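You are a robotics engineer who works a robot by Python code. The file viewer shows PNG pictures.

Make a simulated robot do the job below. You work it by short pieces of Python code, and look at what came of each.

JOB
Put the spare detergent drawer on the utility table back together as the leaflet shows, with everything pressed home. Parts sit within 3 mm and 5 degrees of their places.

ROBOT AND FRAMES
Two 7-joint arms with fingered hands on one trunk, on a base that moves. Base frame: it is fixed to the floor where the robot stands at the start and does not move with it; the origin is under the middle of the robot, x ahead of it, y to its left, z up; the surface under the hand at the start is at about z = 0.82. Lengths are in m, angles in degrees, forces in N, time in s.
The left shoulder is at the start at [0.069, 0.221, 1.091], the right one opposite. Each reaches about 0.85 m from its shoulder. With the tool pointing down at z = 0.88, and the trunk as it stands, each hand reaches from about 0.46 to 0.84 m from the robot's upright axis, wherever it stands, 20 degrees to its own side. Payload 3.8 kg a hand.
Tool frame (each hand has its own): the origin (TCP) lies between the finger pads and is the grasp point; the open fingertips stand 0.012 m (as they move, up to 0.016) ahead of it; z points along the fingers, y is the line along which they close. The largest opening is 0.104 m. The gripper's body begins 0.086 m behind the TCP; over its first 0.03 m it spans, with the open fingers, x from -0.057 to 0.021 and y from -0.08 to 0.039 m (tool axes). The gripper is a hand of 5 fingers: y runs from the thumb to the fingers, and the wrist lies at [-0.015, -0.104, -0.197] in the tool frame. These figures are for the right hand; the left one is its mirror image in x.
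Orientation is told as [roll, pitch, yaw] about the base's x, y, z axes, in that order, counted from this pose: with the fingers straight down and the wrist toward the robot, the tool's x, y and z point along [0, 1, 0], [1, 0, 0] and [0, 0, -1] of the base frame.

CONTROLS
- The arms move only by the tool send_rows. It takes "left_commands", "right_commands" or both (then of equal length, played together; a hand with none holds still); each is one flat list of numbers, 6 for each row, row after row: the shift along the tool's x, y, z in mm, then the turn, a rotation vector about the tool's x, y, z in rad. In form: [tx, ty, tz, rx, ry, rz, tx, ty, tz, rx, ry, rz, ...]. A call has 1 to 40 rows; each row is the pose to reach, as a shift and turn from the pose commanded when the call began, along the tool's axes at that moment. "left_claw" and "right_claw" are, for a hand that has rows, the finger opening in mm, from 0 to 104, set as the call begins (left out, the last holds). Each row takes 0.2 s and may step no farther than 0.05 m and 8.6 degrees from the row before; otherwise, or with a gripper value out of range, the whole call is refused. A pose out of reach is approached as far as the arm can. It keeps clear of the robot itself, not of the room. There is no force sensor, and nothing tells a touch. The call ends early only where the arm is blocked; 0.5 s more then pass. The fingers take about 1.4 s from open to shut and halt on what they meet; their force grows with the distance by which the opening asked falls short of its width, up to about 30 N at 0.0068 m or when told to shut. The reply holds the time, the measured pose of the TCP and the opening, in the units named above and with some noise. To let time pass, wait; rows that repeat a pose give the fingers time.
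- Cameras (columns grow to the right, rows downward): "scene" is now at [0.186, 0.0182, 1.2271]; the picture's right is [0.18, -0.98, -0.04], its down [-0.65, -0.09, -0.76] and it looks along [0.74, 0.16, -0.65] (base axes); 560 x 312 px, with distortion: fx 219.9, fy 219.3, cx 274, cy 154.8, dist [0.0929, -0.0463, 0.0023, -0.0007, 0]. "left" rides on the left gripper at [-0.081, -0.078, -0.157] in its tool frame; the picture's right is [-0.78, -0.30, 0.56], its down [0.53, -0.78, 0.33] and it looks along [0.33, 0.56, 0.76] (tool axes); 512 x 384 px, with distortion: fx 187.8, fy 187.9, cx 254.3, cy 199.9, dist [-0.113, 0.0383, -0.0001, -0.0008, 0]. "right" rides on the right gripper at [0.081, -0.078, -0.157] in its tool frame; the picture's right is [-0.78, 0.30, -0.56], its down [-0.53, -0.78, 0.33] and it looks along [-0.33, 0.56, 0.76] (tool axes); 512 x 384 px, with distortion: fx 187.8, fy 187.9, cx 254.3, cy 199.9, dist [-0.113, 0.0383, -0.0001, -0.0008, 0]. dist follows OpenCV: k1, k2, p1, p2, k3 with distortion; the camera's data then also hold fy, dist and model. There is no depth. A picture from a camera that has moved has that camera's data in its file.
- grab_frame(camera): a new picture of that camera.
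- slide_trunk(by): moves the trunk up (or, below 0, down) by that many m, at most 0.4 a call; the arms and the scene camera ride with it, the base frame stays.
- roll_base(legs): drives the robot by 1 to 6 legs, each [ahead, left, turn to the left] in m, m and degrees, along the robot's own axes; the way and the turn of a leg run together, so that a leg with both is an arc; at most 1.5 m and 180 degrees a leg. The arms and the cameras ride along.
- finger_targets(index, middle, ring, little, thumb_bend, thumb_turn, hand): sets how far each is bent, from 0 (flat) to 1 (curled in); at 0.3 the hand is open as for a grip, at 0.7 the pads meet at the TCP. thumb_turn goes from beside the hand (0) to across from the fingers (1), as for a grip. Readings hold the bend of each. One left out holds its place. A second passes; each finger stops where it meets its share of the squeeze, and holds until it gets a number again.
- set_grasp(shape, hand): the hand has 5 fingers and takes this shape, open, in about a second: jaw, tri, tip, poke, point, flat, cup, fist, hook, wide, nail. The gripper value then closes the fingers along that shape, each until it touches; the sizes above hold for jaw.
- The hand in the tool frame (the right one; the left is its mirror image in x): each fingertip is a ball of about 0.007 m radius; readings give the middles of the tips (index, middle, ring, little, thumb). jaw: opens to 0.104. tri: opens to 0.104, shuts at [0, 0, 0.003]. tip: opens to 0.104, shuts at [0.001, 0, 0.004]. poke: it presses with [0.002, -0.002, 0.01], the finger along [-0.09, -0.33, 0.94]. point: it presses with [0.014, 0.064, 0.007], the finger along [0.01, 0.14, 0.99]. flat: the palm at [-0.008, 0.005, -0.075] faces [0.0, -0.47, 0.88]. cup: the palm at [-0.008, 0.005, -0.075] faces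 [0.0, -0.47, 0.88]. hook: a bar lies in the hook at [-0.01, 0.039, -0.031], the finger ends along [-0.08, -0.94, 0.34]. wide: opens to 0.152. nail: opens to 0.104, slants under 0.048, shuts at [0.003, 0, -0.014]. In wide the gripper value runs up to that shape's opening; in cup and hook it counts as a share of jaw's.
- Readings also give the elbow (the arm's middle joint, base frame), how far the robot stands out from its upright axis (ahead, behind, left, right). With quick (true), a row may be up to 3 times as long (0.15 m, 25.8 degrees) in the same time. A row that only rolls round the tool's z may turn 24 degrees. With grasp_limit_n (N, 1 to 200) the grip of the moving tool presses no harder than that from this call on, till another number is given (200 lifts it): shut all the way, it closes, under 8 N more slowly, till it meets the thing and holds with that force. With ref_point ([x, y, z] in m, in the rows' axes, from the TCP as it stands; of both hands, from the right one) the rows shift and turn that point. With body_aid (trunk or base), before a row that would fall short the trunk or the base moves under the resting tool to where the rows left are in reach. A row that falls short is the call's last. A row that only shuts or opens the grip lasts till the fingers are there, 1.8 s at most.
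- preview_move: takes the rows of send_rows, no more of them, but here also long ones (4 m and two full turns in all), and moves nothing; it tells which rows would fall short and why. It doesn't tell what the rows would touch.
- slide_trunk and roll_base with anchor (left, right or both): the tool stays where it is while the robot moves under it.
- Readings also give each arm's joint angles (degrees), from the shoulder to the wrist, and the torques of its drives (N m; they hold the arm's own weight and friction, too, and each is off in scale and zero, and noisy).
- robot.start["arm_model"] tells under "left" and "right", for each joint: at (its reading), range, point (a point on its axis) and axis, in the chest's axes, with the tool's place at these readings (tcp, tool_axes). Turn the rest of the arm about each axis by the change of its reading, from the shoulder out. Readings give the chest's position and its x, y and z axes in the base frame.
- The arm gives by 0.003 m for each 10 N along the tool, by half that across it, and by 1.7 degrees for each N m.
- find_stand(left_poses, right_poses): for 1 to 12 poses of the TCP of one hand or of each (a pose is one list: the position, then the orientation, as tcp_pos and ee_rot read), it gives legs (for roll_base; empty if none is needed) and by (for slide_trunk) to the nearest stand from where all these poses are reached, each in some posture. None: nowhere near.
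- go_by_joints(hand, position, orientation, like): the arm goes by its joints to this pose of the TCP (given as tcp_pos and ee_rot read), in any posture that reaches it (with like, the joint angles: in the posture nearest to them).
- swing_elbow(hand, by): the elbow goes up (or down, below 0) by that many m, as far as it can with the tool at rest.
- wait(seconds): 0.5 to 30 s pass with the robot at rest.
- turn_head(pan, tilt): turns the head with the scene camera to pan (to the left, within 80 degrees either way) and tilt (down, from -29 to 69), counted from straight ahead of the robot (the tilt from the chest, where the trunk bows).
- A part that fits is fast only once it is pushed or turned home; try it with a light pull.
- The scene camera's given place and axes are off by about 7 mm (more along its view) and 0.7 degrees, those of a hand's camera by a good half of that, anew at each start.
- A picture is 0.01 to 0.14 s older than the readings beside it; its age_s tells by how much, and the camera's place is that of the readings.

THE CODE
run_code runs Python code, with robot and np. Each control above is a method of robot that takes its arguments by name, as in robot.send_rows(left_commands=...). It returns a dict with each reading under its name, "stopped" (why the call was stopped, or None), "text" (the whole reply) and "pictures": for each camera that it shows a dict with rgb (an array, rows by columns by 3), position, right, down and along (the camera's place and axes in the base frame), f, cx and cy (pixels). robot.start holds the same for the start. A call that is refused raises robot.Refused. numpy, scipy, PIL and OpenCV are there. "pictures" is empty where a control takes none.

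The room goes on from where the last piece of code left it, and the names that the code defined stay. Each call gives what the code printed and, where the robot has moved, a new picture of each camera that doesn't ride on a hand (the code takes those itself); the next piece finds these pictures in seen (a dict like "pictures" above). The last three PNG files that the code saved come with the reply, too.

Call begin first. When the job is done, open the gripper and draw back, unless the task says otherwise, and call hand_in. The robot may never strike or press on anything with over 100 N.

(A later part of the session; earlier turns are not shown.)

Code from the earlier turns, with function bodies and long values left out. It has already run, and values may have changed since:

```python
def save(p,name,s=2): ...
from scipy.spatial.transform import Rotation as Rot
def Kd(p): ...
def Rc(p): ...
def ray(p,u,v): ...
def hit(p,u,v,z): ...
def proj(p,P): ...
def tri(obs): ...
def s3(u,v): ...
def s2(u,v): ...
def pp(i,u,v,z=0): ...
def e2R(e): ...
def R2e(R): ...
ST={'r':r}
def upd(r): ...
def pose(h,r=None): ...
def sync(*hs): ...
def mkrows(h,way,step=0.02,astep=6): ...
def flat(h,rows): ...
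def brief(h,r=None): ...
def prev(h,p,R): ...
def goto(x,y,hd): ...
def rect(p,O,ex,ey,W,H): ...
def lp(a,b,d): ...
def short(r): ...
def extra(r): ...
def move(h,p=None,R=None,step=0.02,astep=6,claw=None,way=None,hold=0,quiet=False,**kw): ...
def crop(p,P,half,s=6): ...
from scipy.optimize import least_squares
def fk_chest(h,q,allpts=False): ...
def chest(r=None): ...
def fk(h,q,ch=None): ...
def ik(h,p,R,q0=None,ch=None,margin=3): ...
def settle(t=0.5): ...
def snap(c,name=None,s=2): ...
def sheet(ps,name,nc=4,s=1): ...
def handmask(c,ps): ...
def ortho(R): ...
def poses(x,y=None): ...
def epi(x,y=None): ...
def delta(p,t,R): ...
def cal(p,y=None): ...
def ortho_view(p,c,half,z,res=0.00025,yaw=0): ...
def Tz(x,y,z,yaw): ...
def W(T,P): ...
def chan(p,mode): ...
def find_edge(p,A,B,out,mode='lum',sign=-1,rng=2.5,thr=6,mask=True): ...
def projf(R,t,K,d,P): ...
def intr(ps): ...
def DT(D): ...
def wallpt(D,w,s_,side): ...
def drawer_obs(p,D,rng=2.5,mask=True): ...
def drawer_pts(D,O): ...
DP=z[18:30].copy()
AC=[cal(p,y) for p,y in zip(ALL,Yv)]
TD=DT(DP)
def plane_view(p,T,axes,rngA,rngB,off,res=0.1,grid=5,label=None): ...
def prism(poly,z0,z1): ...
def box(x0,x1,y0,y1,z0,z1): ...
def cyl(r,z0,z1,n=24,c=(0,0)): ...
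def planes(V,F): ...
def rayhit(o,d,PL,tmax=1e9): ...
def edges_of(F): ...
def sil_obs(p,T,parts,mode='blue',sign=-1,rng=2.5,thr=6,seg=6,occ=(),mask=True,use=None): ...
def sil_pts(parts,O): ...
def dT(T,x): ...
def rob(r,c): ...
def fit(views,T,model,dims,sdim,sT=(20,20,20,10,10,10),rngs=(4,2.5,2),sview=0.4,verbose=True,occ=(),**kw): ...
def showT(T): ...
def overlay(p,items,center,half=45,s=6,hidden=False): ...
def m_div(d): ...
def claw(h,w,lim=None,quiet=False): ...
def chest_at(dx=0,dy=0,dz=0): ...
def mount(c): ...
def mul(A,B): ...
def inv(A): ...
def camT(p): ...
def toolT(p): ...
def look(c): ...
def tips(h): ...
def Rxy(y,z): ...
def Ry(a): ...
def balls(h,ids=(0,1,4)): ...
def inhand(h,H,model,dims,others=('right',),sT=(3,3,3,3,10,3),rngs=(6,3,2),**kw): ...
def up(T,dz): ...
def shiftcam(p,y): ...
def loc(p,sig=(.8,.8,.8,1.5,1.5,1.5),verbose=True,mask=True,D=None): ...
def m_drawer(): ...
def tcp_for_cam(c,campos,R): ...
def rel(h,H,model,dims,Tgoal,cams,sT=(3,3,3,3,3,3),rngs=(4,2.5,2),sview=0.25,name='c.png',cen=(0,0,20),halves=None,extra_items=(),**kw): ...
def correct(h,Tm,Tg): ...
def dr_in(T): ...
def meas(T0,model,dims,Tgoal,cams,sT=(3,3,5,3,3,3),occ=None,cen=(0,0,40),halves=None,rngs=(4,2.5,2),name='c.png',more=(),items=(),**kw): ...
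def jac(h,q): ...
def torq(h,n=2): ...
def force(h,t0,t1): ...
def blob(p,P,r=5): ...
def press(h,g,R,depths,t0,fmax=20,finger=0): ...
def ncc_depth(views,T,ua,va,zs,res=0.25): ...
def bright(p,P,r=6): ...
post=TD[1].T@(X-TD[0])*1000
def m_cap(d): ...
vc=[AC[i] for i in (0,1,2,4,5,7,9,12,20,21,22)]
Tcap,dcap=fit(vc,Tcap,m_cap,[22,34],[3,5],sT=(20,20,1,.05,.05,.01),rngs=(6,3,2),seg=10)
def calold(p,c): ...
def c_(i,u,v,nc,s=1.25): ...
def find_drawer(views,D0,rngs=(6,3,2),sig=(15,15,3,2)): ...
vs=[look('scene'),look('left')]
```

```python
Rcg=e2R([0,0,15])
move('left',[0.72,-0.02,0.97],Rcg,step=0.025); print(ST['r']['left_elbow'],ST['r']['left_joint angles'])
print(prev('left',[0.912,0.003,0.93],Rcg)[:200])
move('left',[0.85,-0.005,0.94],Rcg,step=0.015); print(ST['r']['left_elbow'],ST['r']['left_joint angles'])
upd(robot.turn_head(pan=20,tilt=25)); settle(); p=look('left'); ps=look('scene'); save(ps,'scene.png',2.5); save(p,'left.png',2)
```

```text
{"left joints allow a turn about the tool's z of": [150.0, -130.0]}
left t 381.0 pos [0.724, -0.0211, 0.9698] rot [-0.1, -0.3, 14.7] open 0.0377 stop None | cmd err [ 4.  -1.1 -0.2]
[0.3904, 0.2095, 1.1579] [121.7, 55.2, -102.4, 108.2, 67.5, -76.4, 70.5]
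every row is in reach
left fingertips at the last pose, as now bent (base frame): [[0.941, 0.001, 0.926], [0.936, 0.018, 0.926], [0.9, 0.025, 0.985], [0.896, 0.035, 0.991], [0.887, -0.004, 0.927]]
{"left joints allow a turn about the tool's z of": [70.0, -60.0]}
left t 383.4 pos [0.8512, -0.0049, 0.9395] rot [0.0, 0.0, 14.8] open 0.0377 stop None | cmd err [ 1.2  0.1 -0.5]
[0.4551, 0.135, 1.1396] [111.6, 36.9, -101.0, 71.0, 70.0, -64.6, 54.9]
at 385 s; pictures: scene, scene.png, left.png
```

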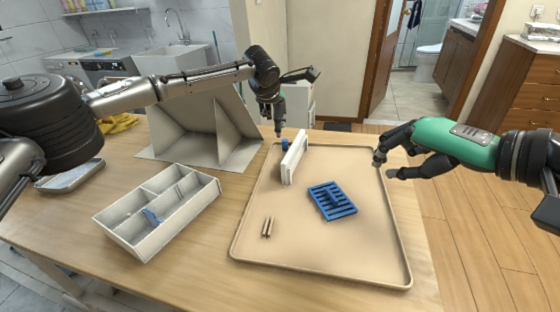

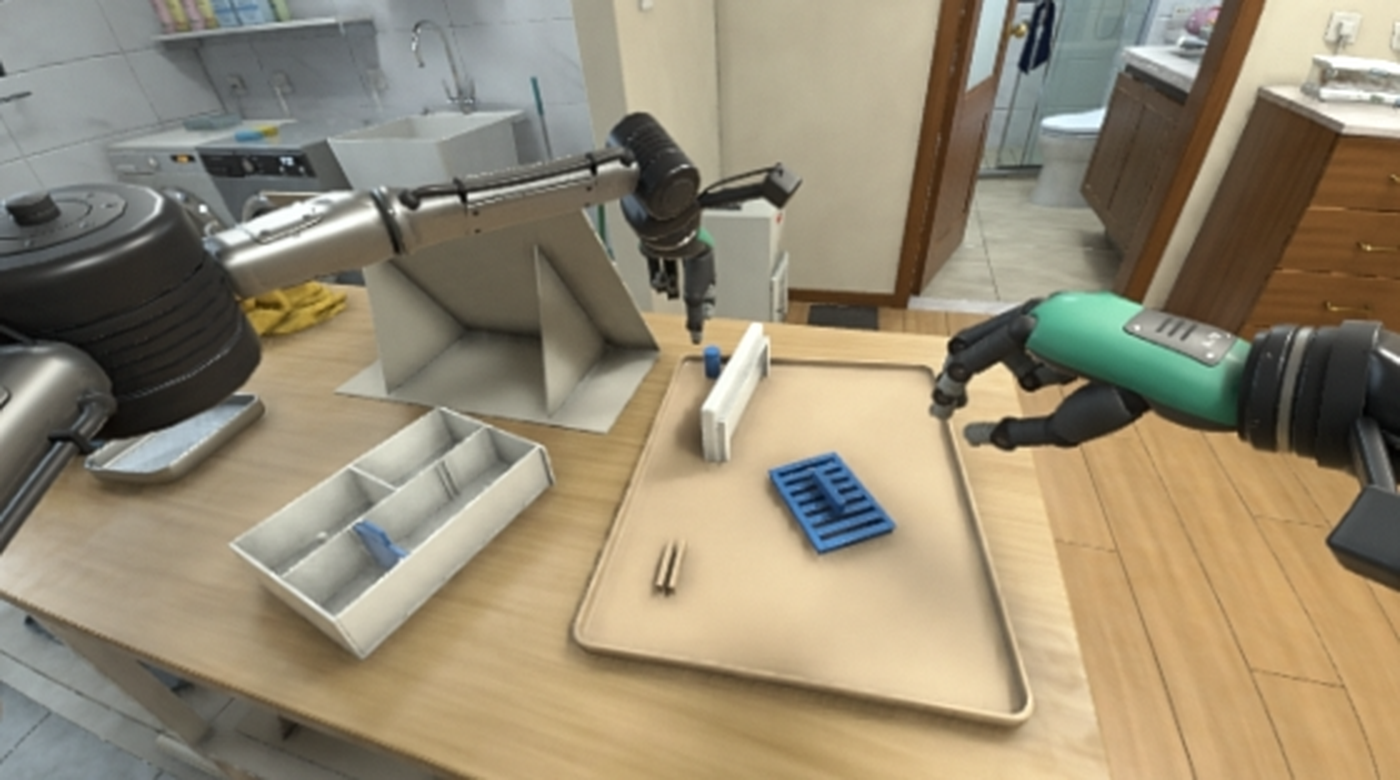

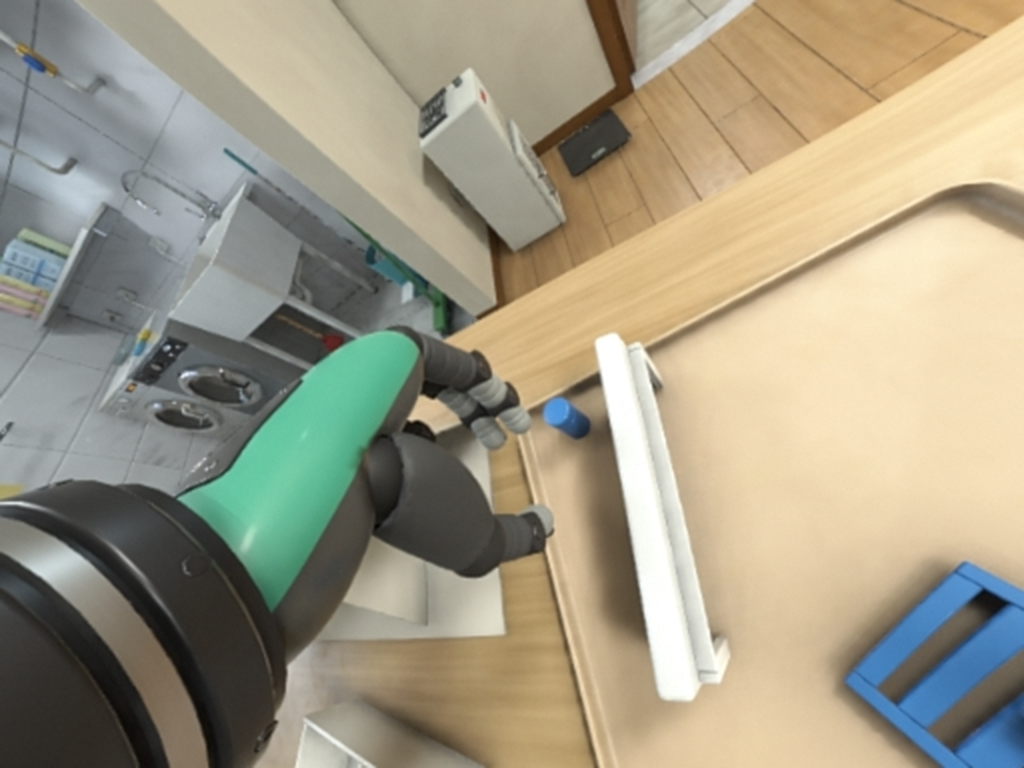

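```python
PV=[p,ps]
move('left',[0.911,0.003,0.925],Rcg,step=0.012); settle(); PV.append(look('left'))
print(prev('left',[0.911,0.003,0.857],Rcg)[:100])
move('left',[0.911,0.003,0.885],Rcg,step=0.008); settle(); p=look('left'); PV.append(p); ps=look('scene'); print(ST['r']['left_elbow'],ST['r']['left_joint angles'])
Tcap,dcap=fit(PV+vc,Tcap,m_cap,dcap,[3,5],sT=(20,20,1,.05,.05,.01),rngs=(3,2),seg=10,mask=False); print(showT(Tcap))
Tc1,_=fit([p],Tcap,m_cap,dcap,[.01,.01],sT=(3,3,.5,.05,.05,.01),rngs=(3,2),seg=10,mask=False); print(showT(mul(inv(toolT(p)),Tc1)))
c=W(Tcap,[0,0,30])
sheet([overlay(p,[(Tcap,m_cap(dcap),(255,0,0))],c,75,6),overlay(ps,[(Tcap,m_cap(dcap),(255,0,0))],c+[-0.05,0,0.08],75,6)],'c.png',2)
```

```text
{"left joints allow a turn about the tool's z of": [40.0, -30.0]}
left t 386.8 pos [0.9119, 0.0024, 0.9245] rot [0.0, 0.0, 14.8] open 0.0377 stop None | cmd err [ 0.9 -0.6 -0.5]
every row is in reach
left fingertips at the last pose, as now bent (base frame): [[0.94, 0.001, 0.8
{"left joints allow a turn about the tool's z of": [40.0, -30.0]}
left t 388.7 pos [0.913, 0.0018, 0.8847] rot [0.0, 0.0, 14.8] open 0.0377 stop None | cmd err [ 2.  -1.2 -0.3]
[0.4888, 0.0686, 1.1023] [102.2, 22.7, -97.4, 42.3, 72.0, -56.2, 42.0]
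n [22, 13, 22, 22, 18, 19, 15, 20, 22, 16, 18, 21, 14, 17, 14] med 0.1 d [ 0.3  -0.2  -0.19 -0.    0.    0.  ] sd [0.22 0.14 0.25 0.05 0.05 0.01] dims [21.16 37.63]
(array([912.2,   2.6, 825.3]), array([-0.,  0.,  0.]))
n [22] med 0.14 d [ 0.35 -0.44  0.3  -0.01  0.   -0.  ] sd [0.45 0.53 0.47 0.05 0.05 0.01] dims [21.16 37.63]
(array([ 0.2, -0.7, 59.5]), array([-179.98,   -0.02,  104.77]))
at 389 s; pictures: scene, c.png
```

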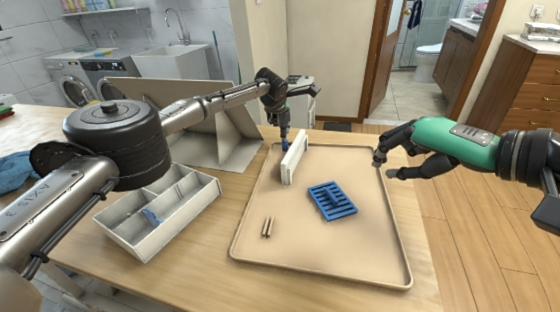

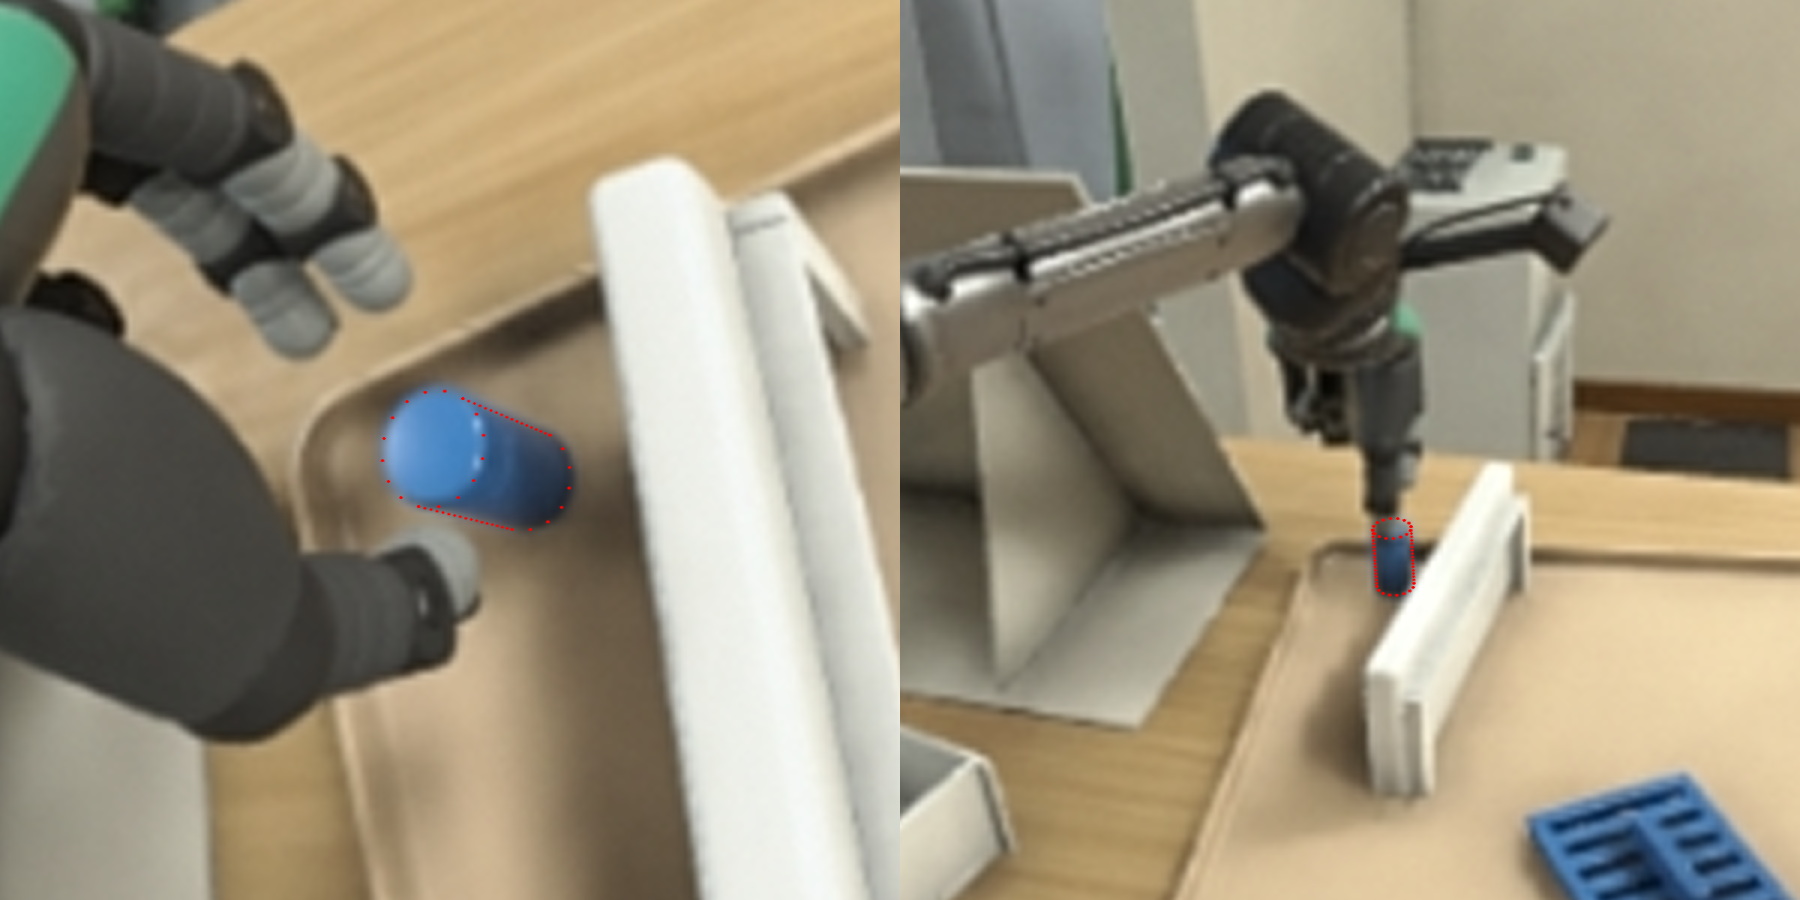

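```python
gc=np.array([0.911,0.003,0.8575])+Rcg@np.array([0.0002,-0.0013,0])
move('left',gc,Rcg,step=0.006,claw=32); settle()
claw('left',0,lim=6); settle(1)
p=look('left'); ps=look('scene')
Tc1,_=fit([p,ps],Tcap,m_cap,dcap,[.01,.01],sT=(3,3,.5,3,3,.01),rngs=(3,2),seg=10,mask=False); Hcap=mul(inv(toolT(p)),Tc1); print(showT(Hcap))
move('left',gc+[0,0,0.005],Rcg,step=0.002); settle(1.5); print(ST['r']['left_opening'],ST['r']['left_fingertips'])
p2=look('left'); ps=look('scene')
sheet([overlay(v,[(mul(toolT(v),Hcap),m_cap(dcap),(255,0,0))],W(toolT(v),[0,0,10]),45,10) for v in (p,p2)],'c.png',2)
```

```text
{"left joints allow a turn about the tool's z of": [40.0, -30.0]}
left t 390.8 pos [0.9099, 0.0029, 0.8576] rot [0.0, 0.0, 14.8] open 0.0318 stop None | cmd err [0.2 0.  0.1]
tri 0 0.0153 [0.64, 0.65, 1.0, 1.0, 0.63, 1.0] [[-8.7, 13.6, 3.7], [9.2, 14.0, 4.5], [23.7, -5.7, -62.0], [36.1, -7.0, -68.4], [0.0, -16.2, 2.7]]
n [20, 10] med 0.14 d [-0.92 -0.66  0.04 -2.7   0.9   0.  ] sd [0.45 0.47 0.45 0.69 0.53 0.01] dims [21.16 37.63]
(array([-0.7,  0. , 33.7]), array([177.37,  -0.95, 104.81]))
{"left joints allow a turn about the tool's z of": [40.0, -30.0]}
left t 395.3 pos [0.9112, 0.0028, 0.8623] rot [0.0, 0.0, 14.8] open 0.0152 stop None | cmd err [ 1.5 -0.1 -0.2]
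0.0152 [[-0.0087, 0.0136, 0.0037], [0.0092, 0.014, 0.0045], [0.025, -0.0037, -0.0646], [0.0365, -0.0054, -0.0716], [0.0, -0.0156, 0.003]]
at 397 s; pictures: scene, c.png
```

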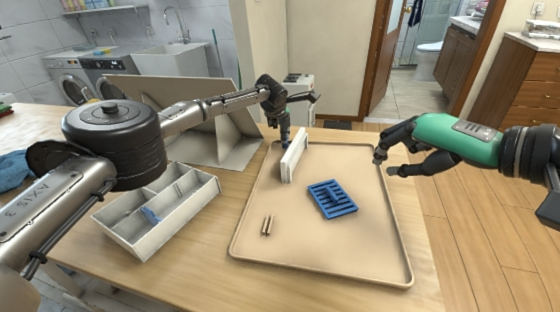

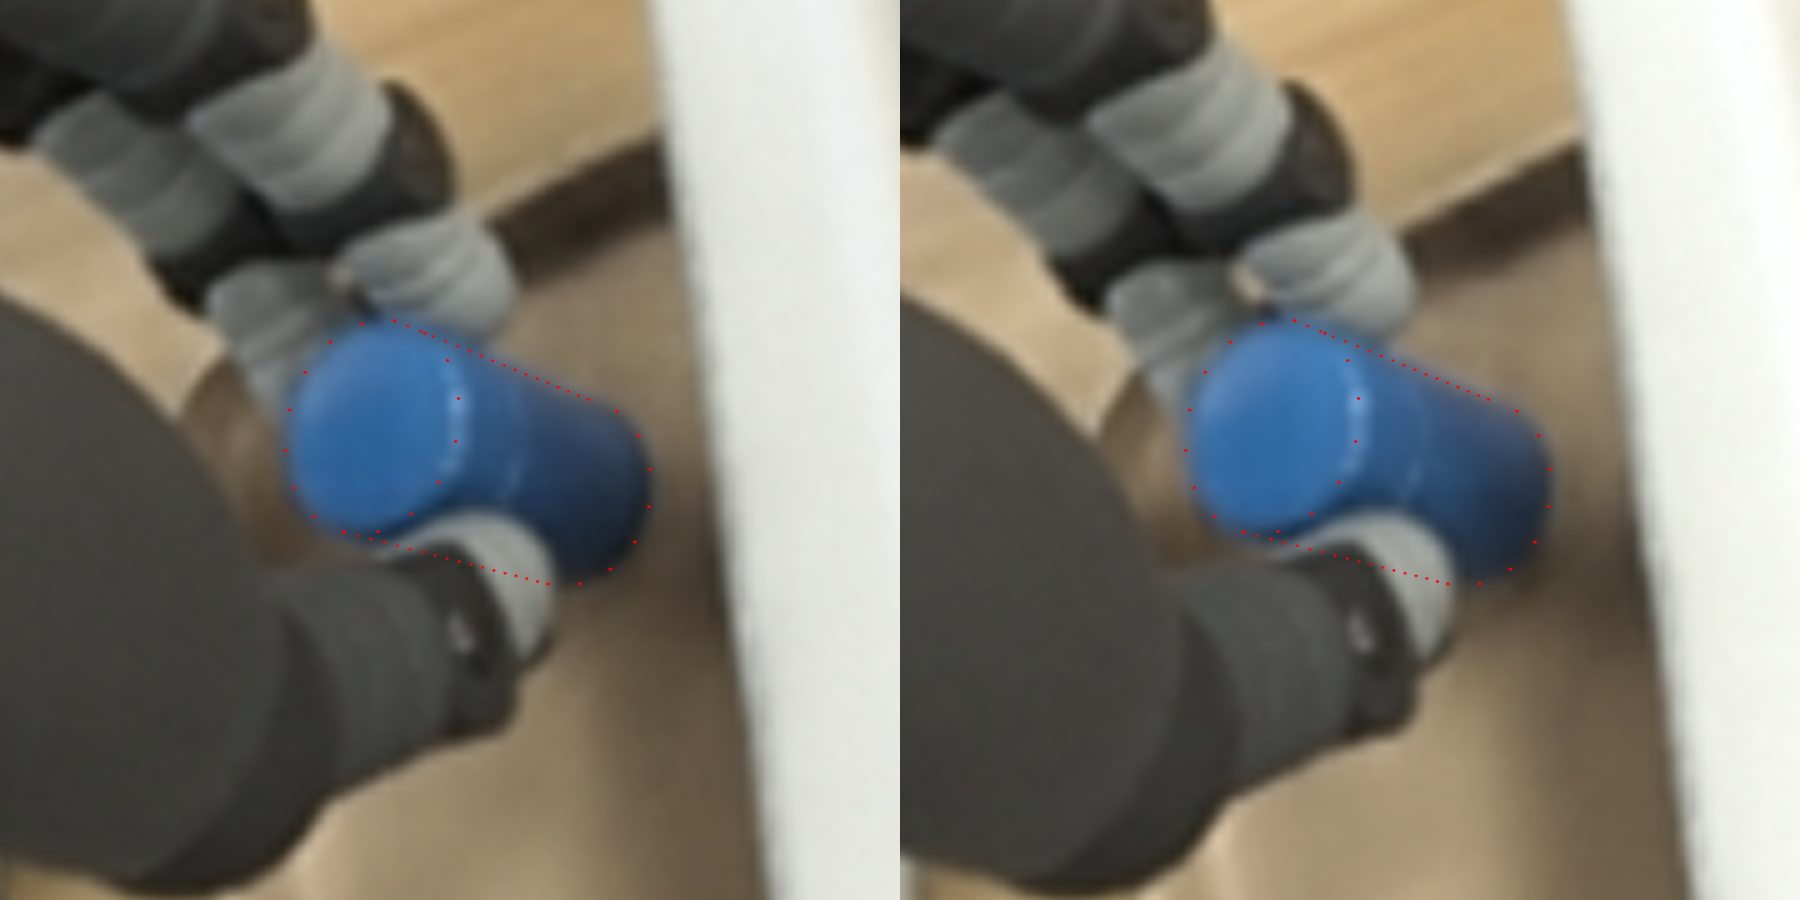

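```python
move('left',[0.911,0.003,0.94],Rcg,step=0.008)
move('left',[0.68,-0.04,0.99],e2R([0,0,0]),step=0.015); settle()
Ro=e2R([0,-75,70]); po=tcp_for_cam('right',[0.60,-0.27,0.90],Ro); print(po,prev('right',po,Ro)[:200],ST['r']['right_tcp_pos'],ST['r']['right_elbow'])
```

```text
{"left joints allow a turn about the tool's z of": [40.0, -30.0]}
left t 399.4 pos [0.9124, 0.0011, 0.9396] rot [0.0, 0.0, 14.8] open 0.0152 stop None | cmd err [ 1.4 -1.9 -0.4]
{"left joints allow a turn about the tool's z of": [190.0, -140.0]}
left t 403.3 pos [0.6794, -0.0411, 0.9918] rot [-0.1, 0.1, -0.1] open 0.0152 stop None | cmd err [-0.6 -1.1  1.8]
[ 0.7345 -0.1346  0.9327] every row is in reach
right fingertips at the last pose, as now bent (base frame): [[0.728, -0.124, 0.943], [0.745, -0.131, 0.943], [0.739, -0.195, 0.94], [0.747, -0.205, 0.941], [0.734, -0.135, 0.919 [0.672, -0.2674, 0.9894] [0.3762, -0.6851, 1.0081]
at 404 s; pictures: scene
```

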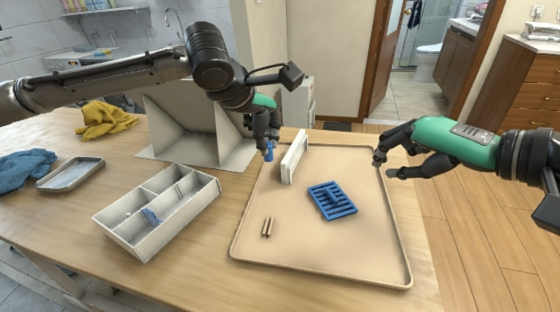

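```python
move('left',[0.66,-0.07,1.06],e2R([0,0,0]),step=0.015)
Ro=e2R([0,-72,70]); po=tcp_for_cam('right',[0.585,-0.28,0.95],Ro); print(po)
move('right',po,Ro,step=0.02); settle(); print(ST['r']['right_elbow'])
Hcap,Tc1,vs=inhand('left',Hcap,m_cap,dcap,others=('right','scene'),sT=(3,3,2,4,4,.01),rngs=(4,2.5,2),seg=10); print(showT(Hcap))
c=W(Tc1,[0,0,15])
sheet([overlay(v,[(Tc1,m_cap(dcap),(255,0,0))],c,30,11) for v in vs],'c.png',3)
```

```text
{"left joints allow a turn about the tool's z of": [150.0, -130.0]}
left t 405.3 pos [0.6616, -0.0709, 1.0608] rot [-0.1, 0.1, -0.1] open 0.0166 stop None | cmd err [ 1.6 -0.9  0.8]
[ 0.72   -0.1432  0.9736]
{"right joints allow a turn about the tool's z of": [70.0, -130.0]}
right t 407.2 pos [0.7208, -0.1433, 0.9737] rot [0.8, -72.3, 69.7] open 0.0096 stop None | cmd err [ 0.8 -0.1  0.1]
[0.3803, -0.506, 0.8602]
n [20, 16, 15] med 0.2 d [-0.34 -0.08  1.26  2.    0.73  0.  ] sd [0.33 0.38 0.34 0.6  0.49 0.01] dims [21.16 37.63]
(array([-0.7, -0.3, 32.4]), array([179.37,  -1.68, 104.83]))
at 408 s; pictures: scene, c.png
```

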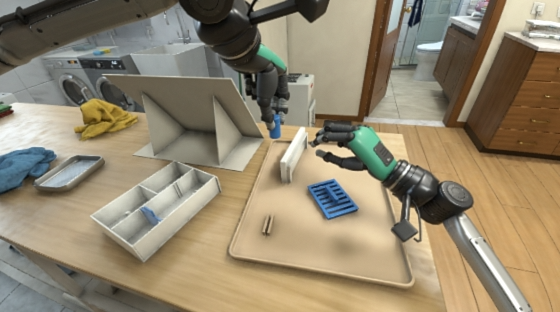

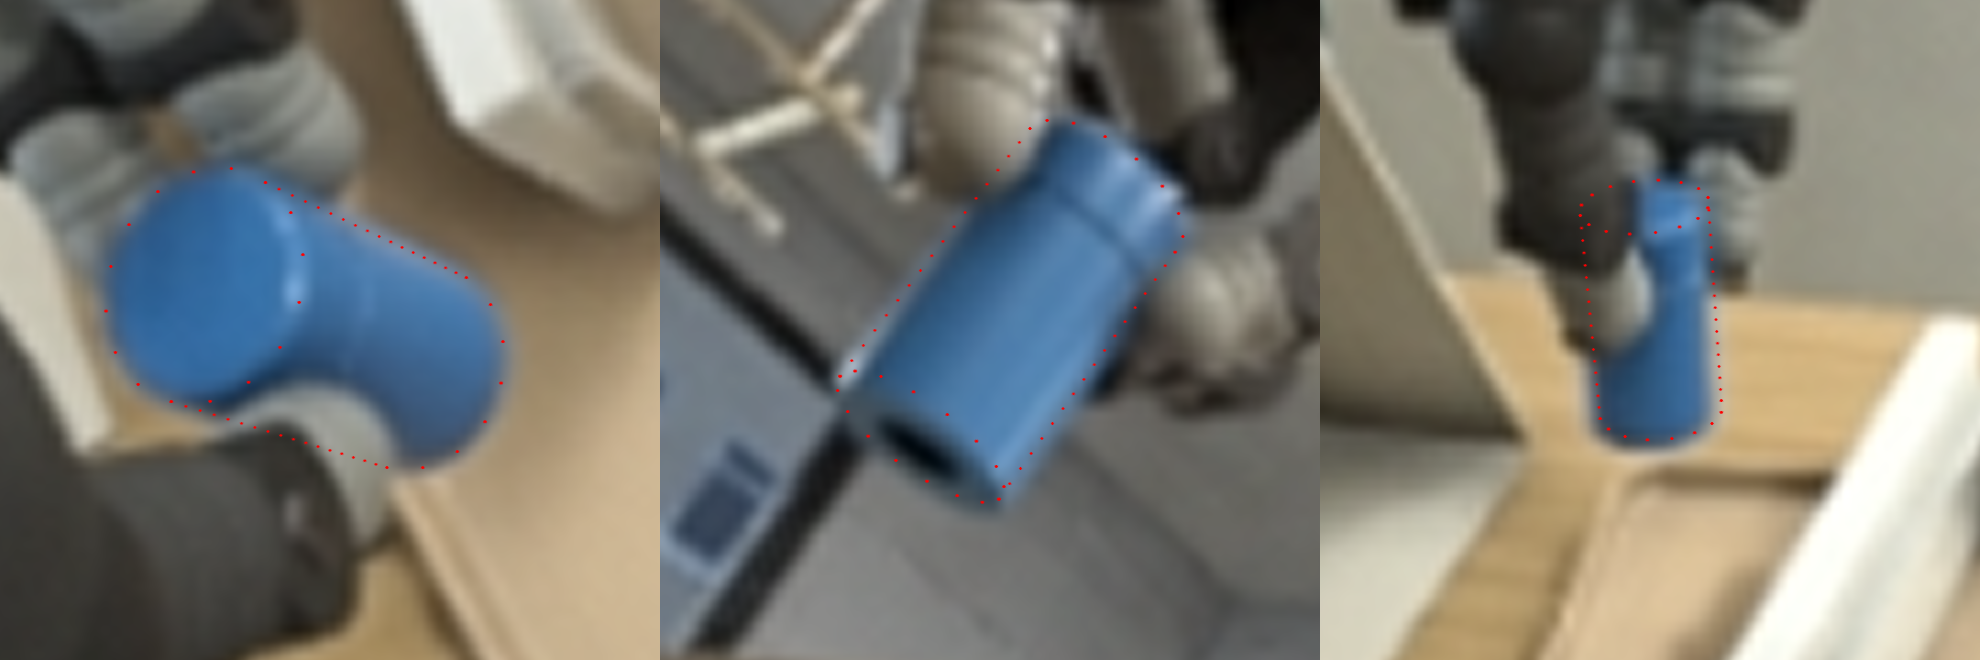

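```python
Tc1,dc2=fit(vs,Tc1,m_cap,dcap,[2,3],sT=(3,3,2,4,4,.01),rngs=(3,2),seg=6,mask=False); Hcap=mul(inv(toolT(vs[0])),Tc1); print(showT(Hcap)); dcap=dc2
move('right',[0.66,-0.30,1.03],[0,-25,60],step=0.02); print(ST['r']['right_elbow'])
r=upd(robot.swing_elbow(hand='right',by=0.09)); print(r['right_elbow'])
move('left',[0.62,-0.02,0.97],e2R([0,0,-11]),step=0.015); print(ST['r']['left_elbow'])
```

```text
n [23, 22, 21] med 0.1 d [ 0.47  1.14 -1.14  1.97 -1.03  0.  ] sd [0.33 0.42 0.39 0.63 0.47 0.01] dims [21.43 38.88]
(array([ 0.3,  0.4, 33.6]), array([-178.66,   -0.64,  104.83]))
{"right joints allow a turn about the tool's z of": [160.0, -170.0]}
right t 410.0 pos [0.6593, -0.3015, 1.0286] rot [0.2, -25.1, 60.0] open 0.0096 stop None | cmd err [-0.7 -1.5 -1.4]
[0.3817, -0.6933, 1.0464]
[0.3645, -0.7063, 1.1353]
{"left joints allow a turn about the tool's z of": [200.0, -150.0]}
left t 413.6 pos [0.6209, -0.0199, 0.9705] rot [0.1, 0.0, -11.2] open 0.0158 stop None | cmd err [0.9 0.1 0.5]
[0.3031, 0.2618, 1.1304]
at 414 s; pictures: scene
```

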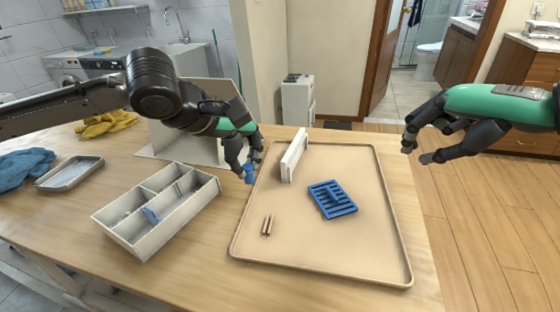

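```python
goto(0.085,-0.02,0.2); print(ST['r']['left_tcp_pos'],ST['r']['left_opening'])
upd(robot.turn_head(pan=35,tilt=45))
Rci=e2R([0,0,-60]); Tpost=(W(TD,[post[0],post[1],post[2]]),(Rci@Hcap[1]))
zc=Tpost[1][:,2]; Tpost=(Tpost[0],Rot.align_vectors([[0,0,1]],[zc])[0].as_matrix()@Tpost[1])
G=mul(up(Tpost,0.014),inv(Hcap)); print(G[0],R2e(G[1]))
move('left',way=[(G[0]+[0,0,0.05],G[1]),(G[0]+[0,0,0.02],G[1])],step=0.012); move('left',*G,step=0.005)
Ro=e2R([0,-38,79]); po=tcp_for_cam('right',W(TD,[-68,-170,165]),Ro); print(po,prev('right',po,Ro)[:100])
move('right',po,Ro,step=0.02); settle(); print(ST['r']['right_elbow'],ST['r']['left_elbow'])
mpost=[cyl(5,-50,post[2]-1.5,16,post[:2]),cyl(3.7,post[2]-1.5,post[2],16,post[:2])]
Tc1,vs=rel('left',Hcap,m_cap,dcap,Tpost,['left','right','scene'],sT=(3,3,2,3,3,.01),seg=6,cen=(0,0,0),halves=[45,45,30],extra_items=[(TD,mpost,(255,255,0))])
```

```text
None [0.0829, -0.0186, 0.1] 416.0
[0.5608, 0.2009, 0.9713] 0.0158
[0.5302 0.2623 0.9025] [ -1.4581  -0.2792 -59.9964]
{"left joints allow a turn about the tool's z of": [150.0, -180.0]}
left t 420.0 pos [0.5301, 0.2611, 0.9217] rot [-1.5, -0.3, -59.8] open 0.015 stop None | cmd err [-0.1 -1.2 -0.8]
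{"left joints allow a turn about the tool's z of": [150.0, -180.0]}
left t 421.2 pos [0.5292, 0.2607, 0.9027] rot [-1.5, -0.3, -59.7] open 0.015 stop None | cmd err [-1.  -1.6  0.2]
[0.5908 0.1976 0.9615] every row is in reach
right fingertips at the last pose, as now bent (base frame): [[0.585, 0.21, 0.
{"right joints allow a turn about the tool's z of": [0.0, -140.0]}
right t 424.7 pos [0.5915, 0.1967, 0.9621] rot [0.0, -38.0, 79.1] open 0.0096 stop None | cmd err [ 0.7 -0.9  0.6]
[0.4341, -0.3078, 1.0626] [0.1887, 0.4928, 1.0995]
loc left 28 in 28 med 0.06 [-0.3  0.  -0.6  0.   0.2 -0. ]
loc right 47 in 46 med 0.07 [-0.7  0.3  0.1 -0.8 -1.1 -0.3]
loc scene 59 in 56 med 0.06 [ 0.2 -0.2  0.2  0.2  0.3 -0.1]
n [23, 22, 25] med 0.17 d [ 1.18 -0.76 -0.14 -1.15 -2.89 -0.  ] sd [0.24 0.26 0.29 0.4  0.38 0.01] dims [21.43 38.88]
part in goal frame (array([ 2.1, -1.8, 12.9]), array([-1.2 , -2.99,  0.31]))
at 425 s; pictures: scene, c.png
```

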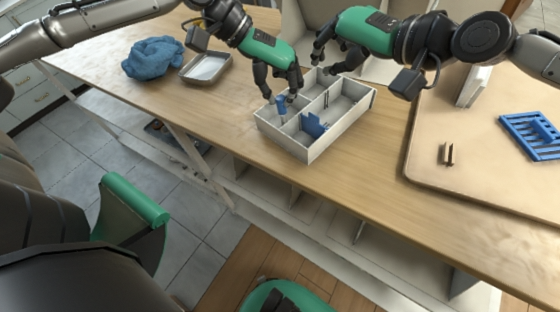

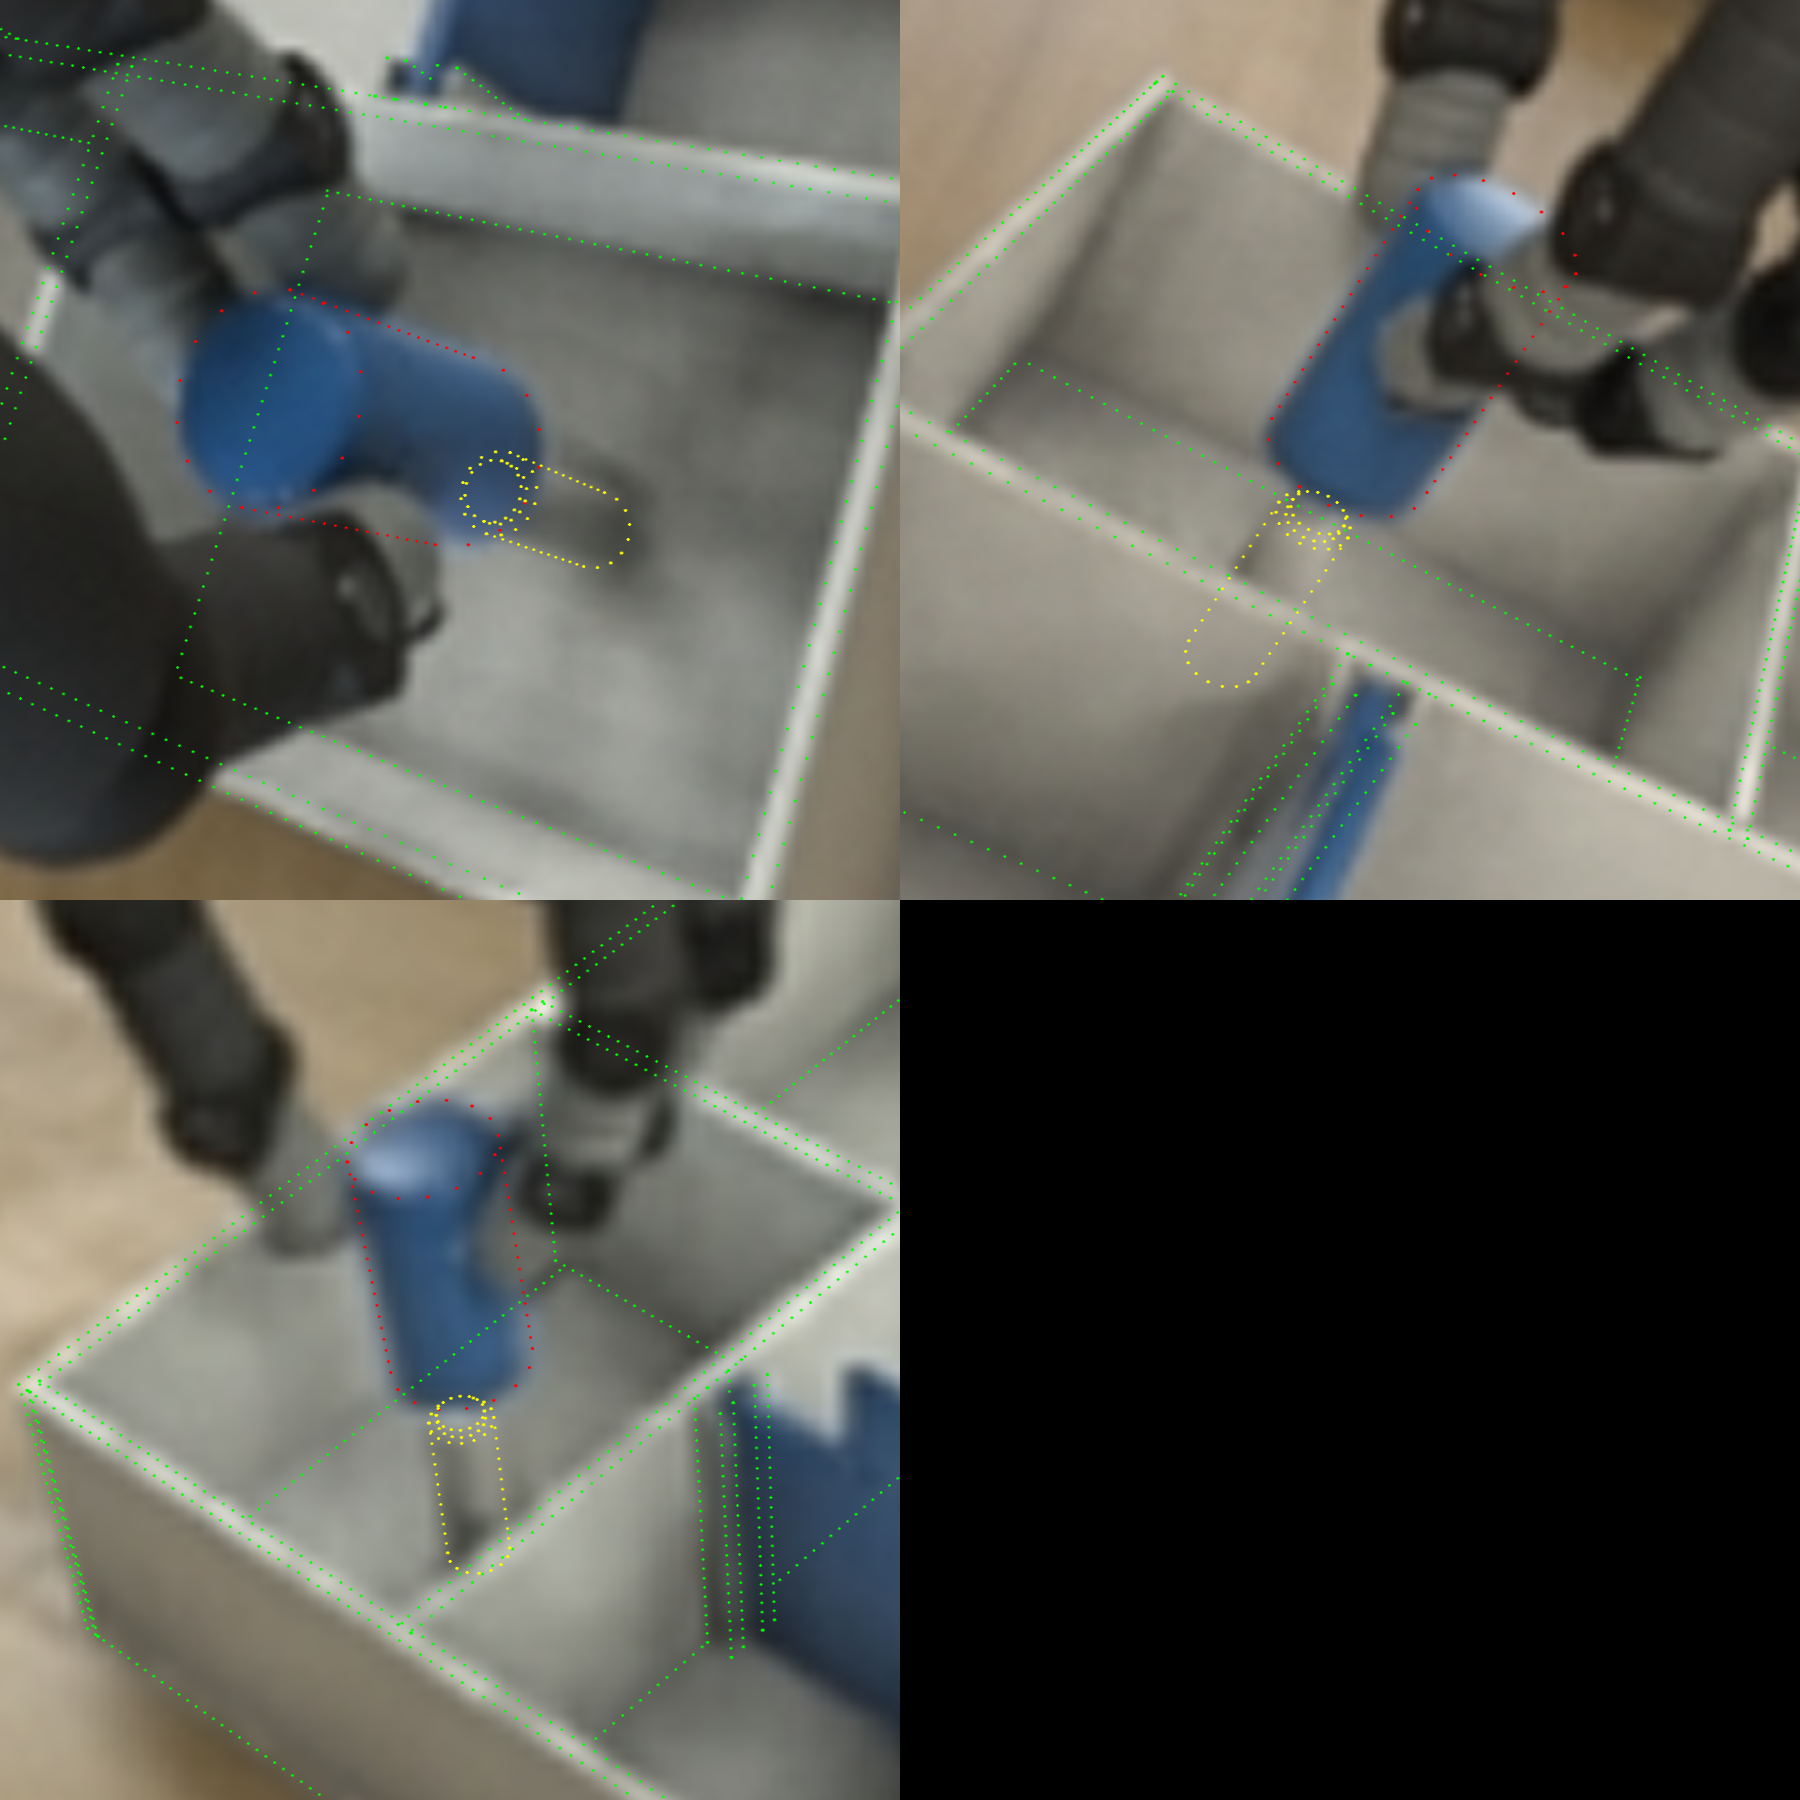

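```python
def finger_occ(h,H,ids=(0,1,4),r=7.5):
    X=inv(H); out=[]
    for i in ids:
        x,y,z=np.array(ST['r'][h+'_fingertips'][i])*1000; s_=-1 if i==4 else 1
        V_,F_=cyl(r,-22,7,8); V_=V_.copy(); V_[:,1]+=s_*0.6*np.maximum(-V_[:,2],0); V_+=[x,y,z]
        out.append((X[0]*1000+V_@X[1].T,F_))
    return out
Hcap=mul(inv(toolT(vs[0])),Tc1)
Tc2,_=fit(vs,Tc1,m_cap,dcap,[.01,.01],sT=(3,3,2,3,3,.01),rngs=(2.5,2),seg=4,mask=False,sview=.25,occ=finger_occ('left',Hcap)); print(showT(mul(inv(Tpost),Tc2)))
Hcap=mul(inv(toolT(vs[0])),Tc2)
G=correct('left',Tc2,up(Tpost,0.004)); move('left',*G,step=0.002,astep=1); settle()
Tc1,vs=rel('left',Hcap,m_cap,dcap,Tpost,['left','right','scene'],sT=(3,3,2,2,2,.01),seg=4,cen=(0,0,0),halves=[45,45,30],extra_items=[(TD,mpost,(255,255,0))],occ=finger_occ('left',Hcap))
```

```text
n [20, 24, 19] med 0.11 d [ 0.14  0.04 -0.05 -0.01 -0.51 -0.  ] sd [0.27 0.26 0.28 0.39 0.41 0.01] dims [21.43 38.88]
(array([ 2.2, -1.8, 12.9]), array([-1.21, -3.5 ,  0.32]))
{"left joints allow a turn about the tool's z of": [130.0, -150.0]}
left t 426.6 pos [0.5292, 0.2615, 0.8926] rot [0.6, 3.0, -60.3] open 0.0149 stop None | cmd err [-2.  -1.2 -1.2]
loc left 28 in 28 med 0.04 [-0.   0.   0.3 -0.7  0.2 -0.8]
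loc right 46 in 45 med 0.06 [-0.7  0.4  0.1 -0.4 -0.9 -0. ]
loc scene 62 in 58 med 0.05 [ 0.2 -0.2  0.3  0.   0.4 -0.2]
n [20, 23, 16] med 0.11 d [ 0.01  0.15 -0.72 -0.1   0.11 -0.  ] sd [0.27 0.26 0.31 0.4  0.4  0.01] dims [21.43 38.88]
part in goal frame (array([-0.2, -0.4,  4. ]), array([-0.17,  0.41, -0.24]))
at 427 s; pictures: scene, c.png
```

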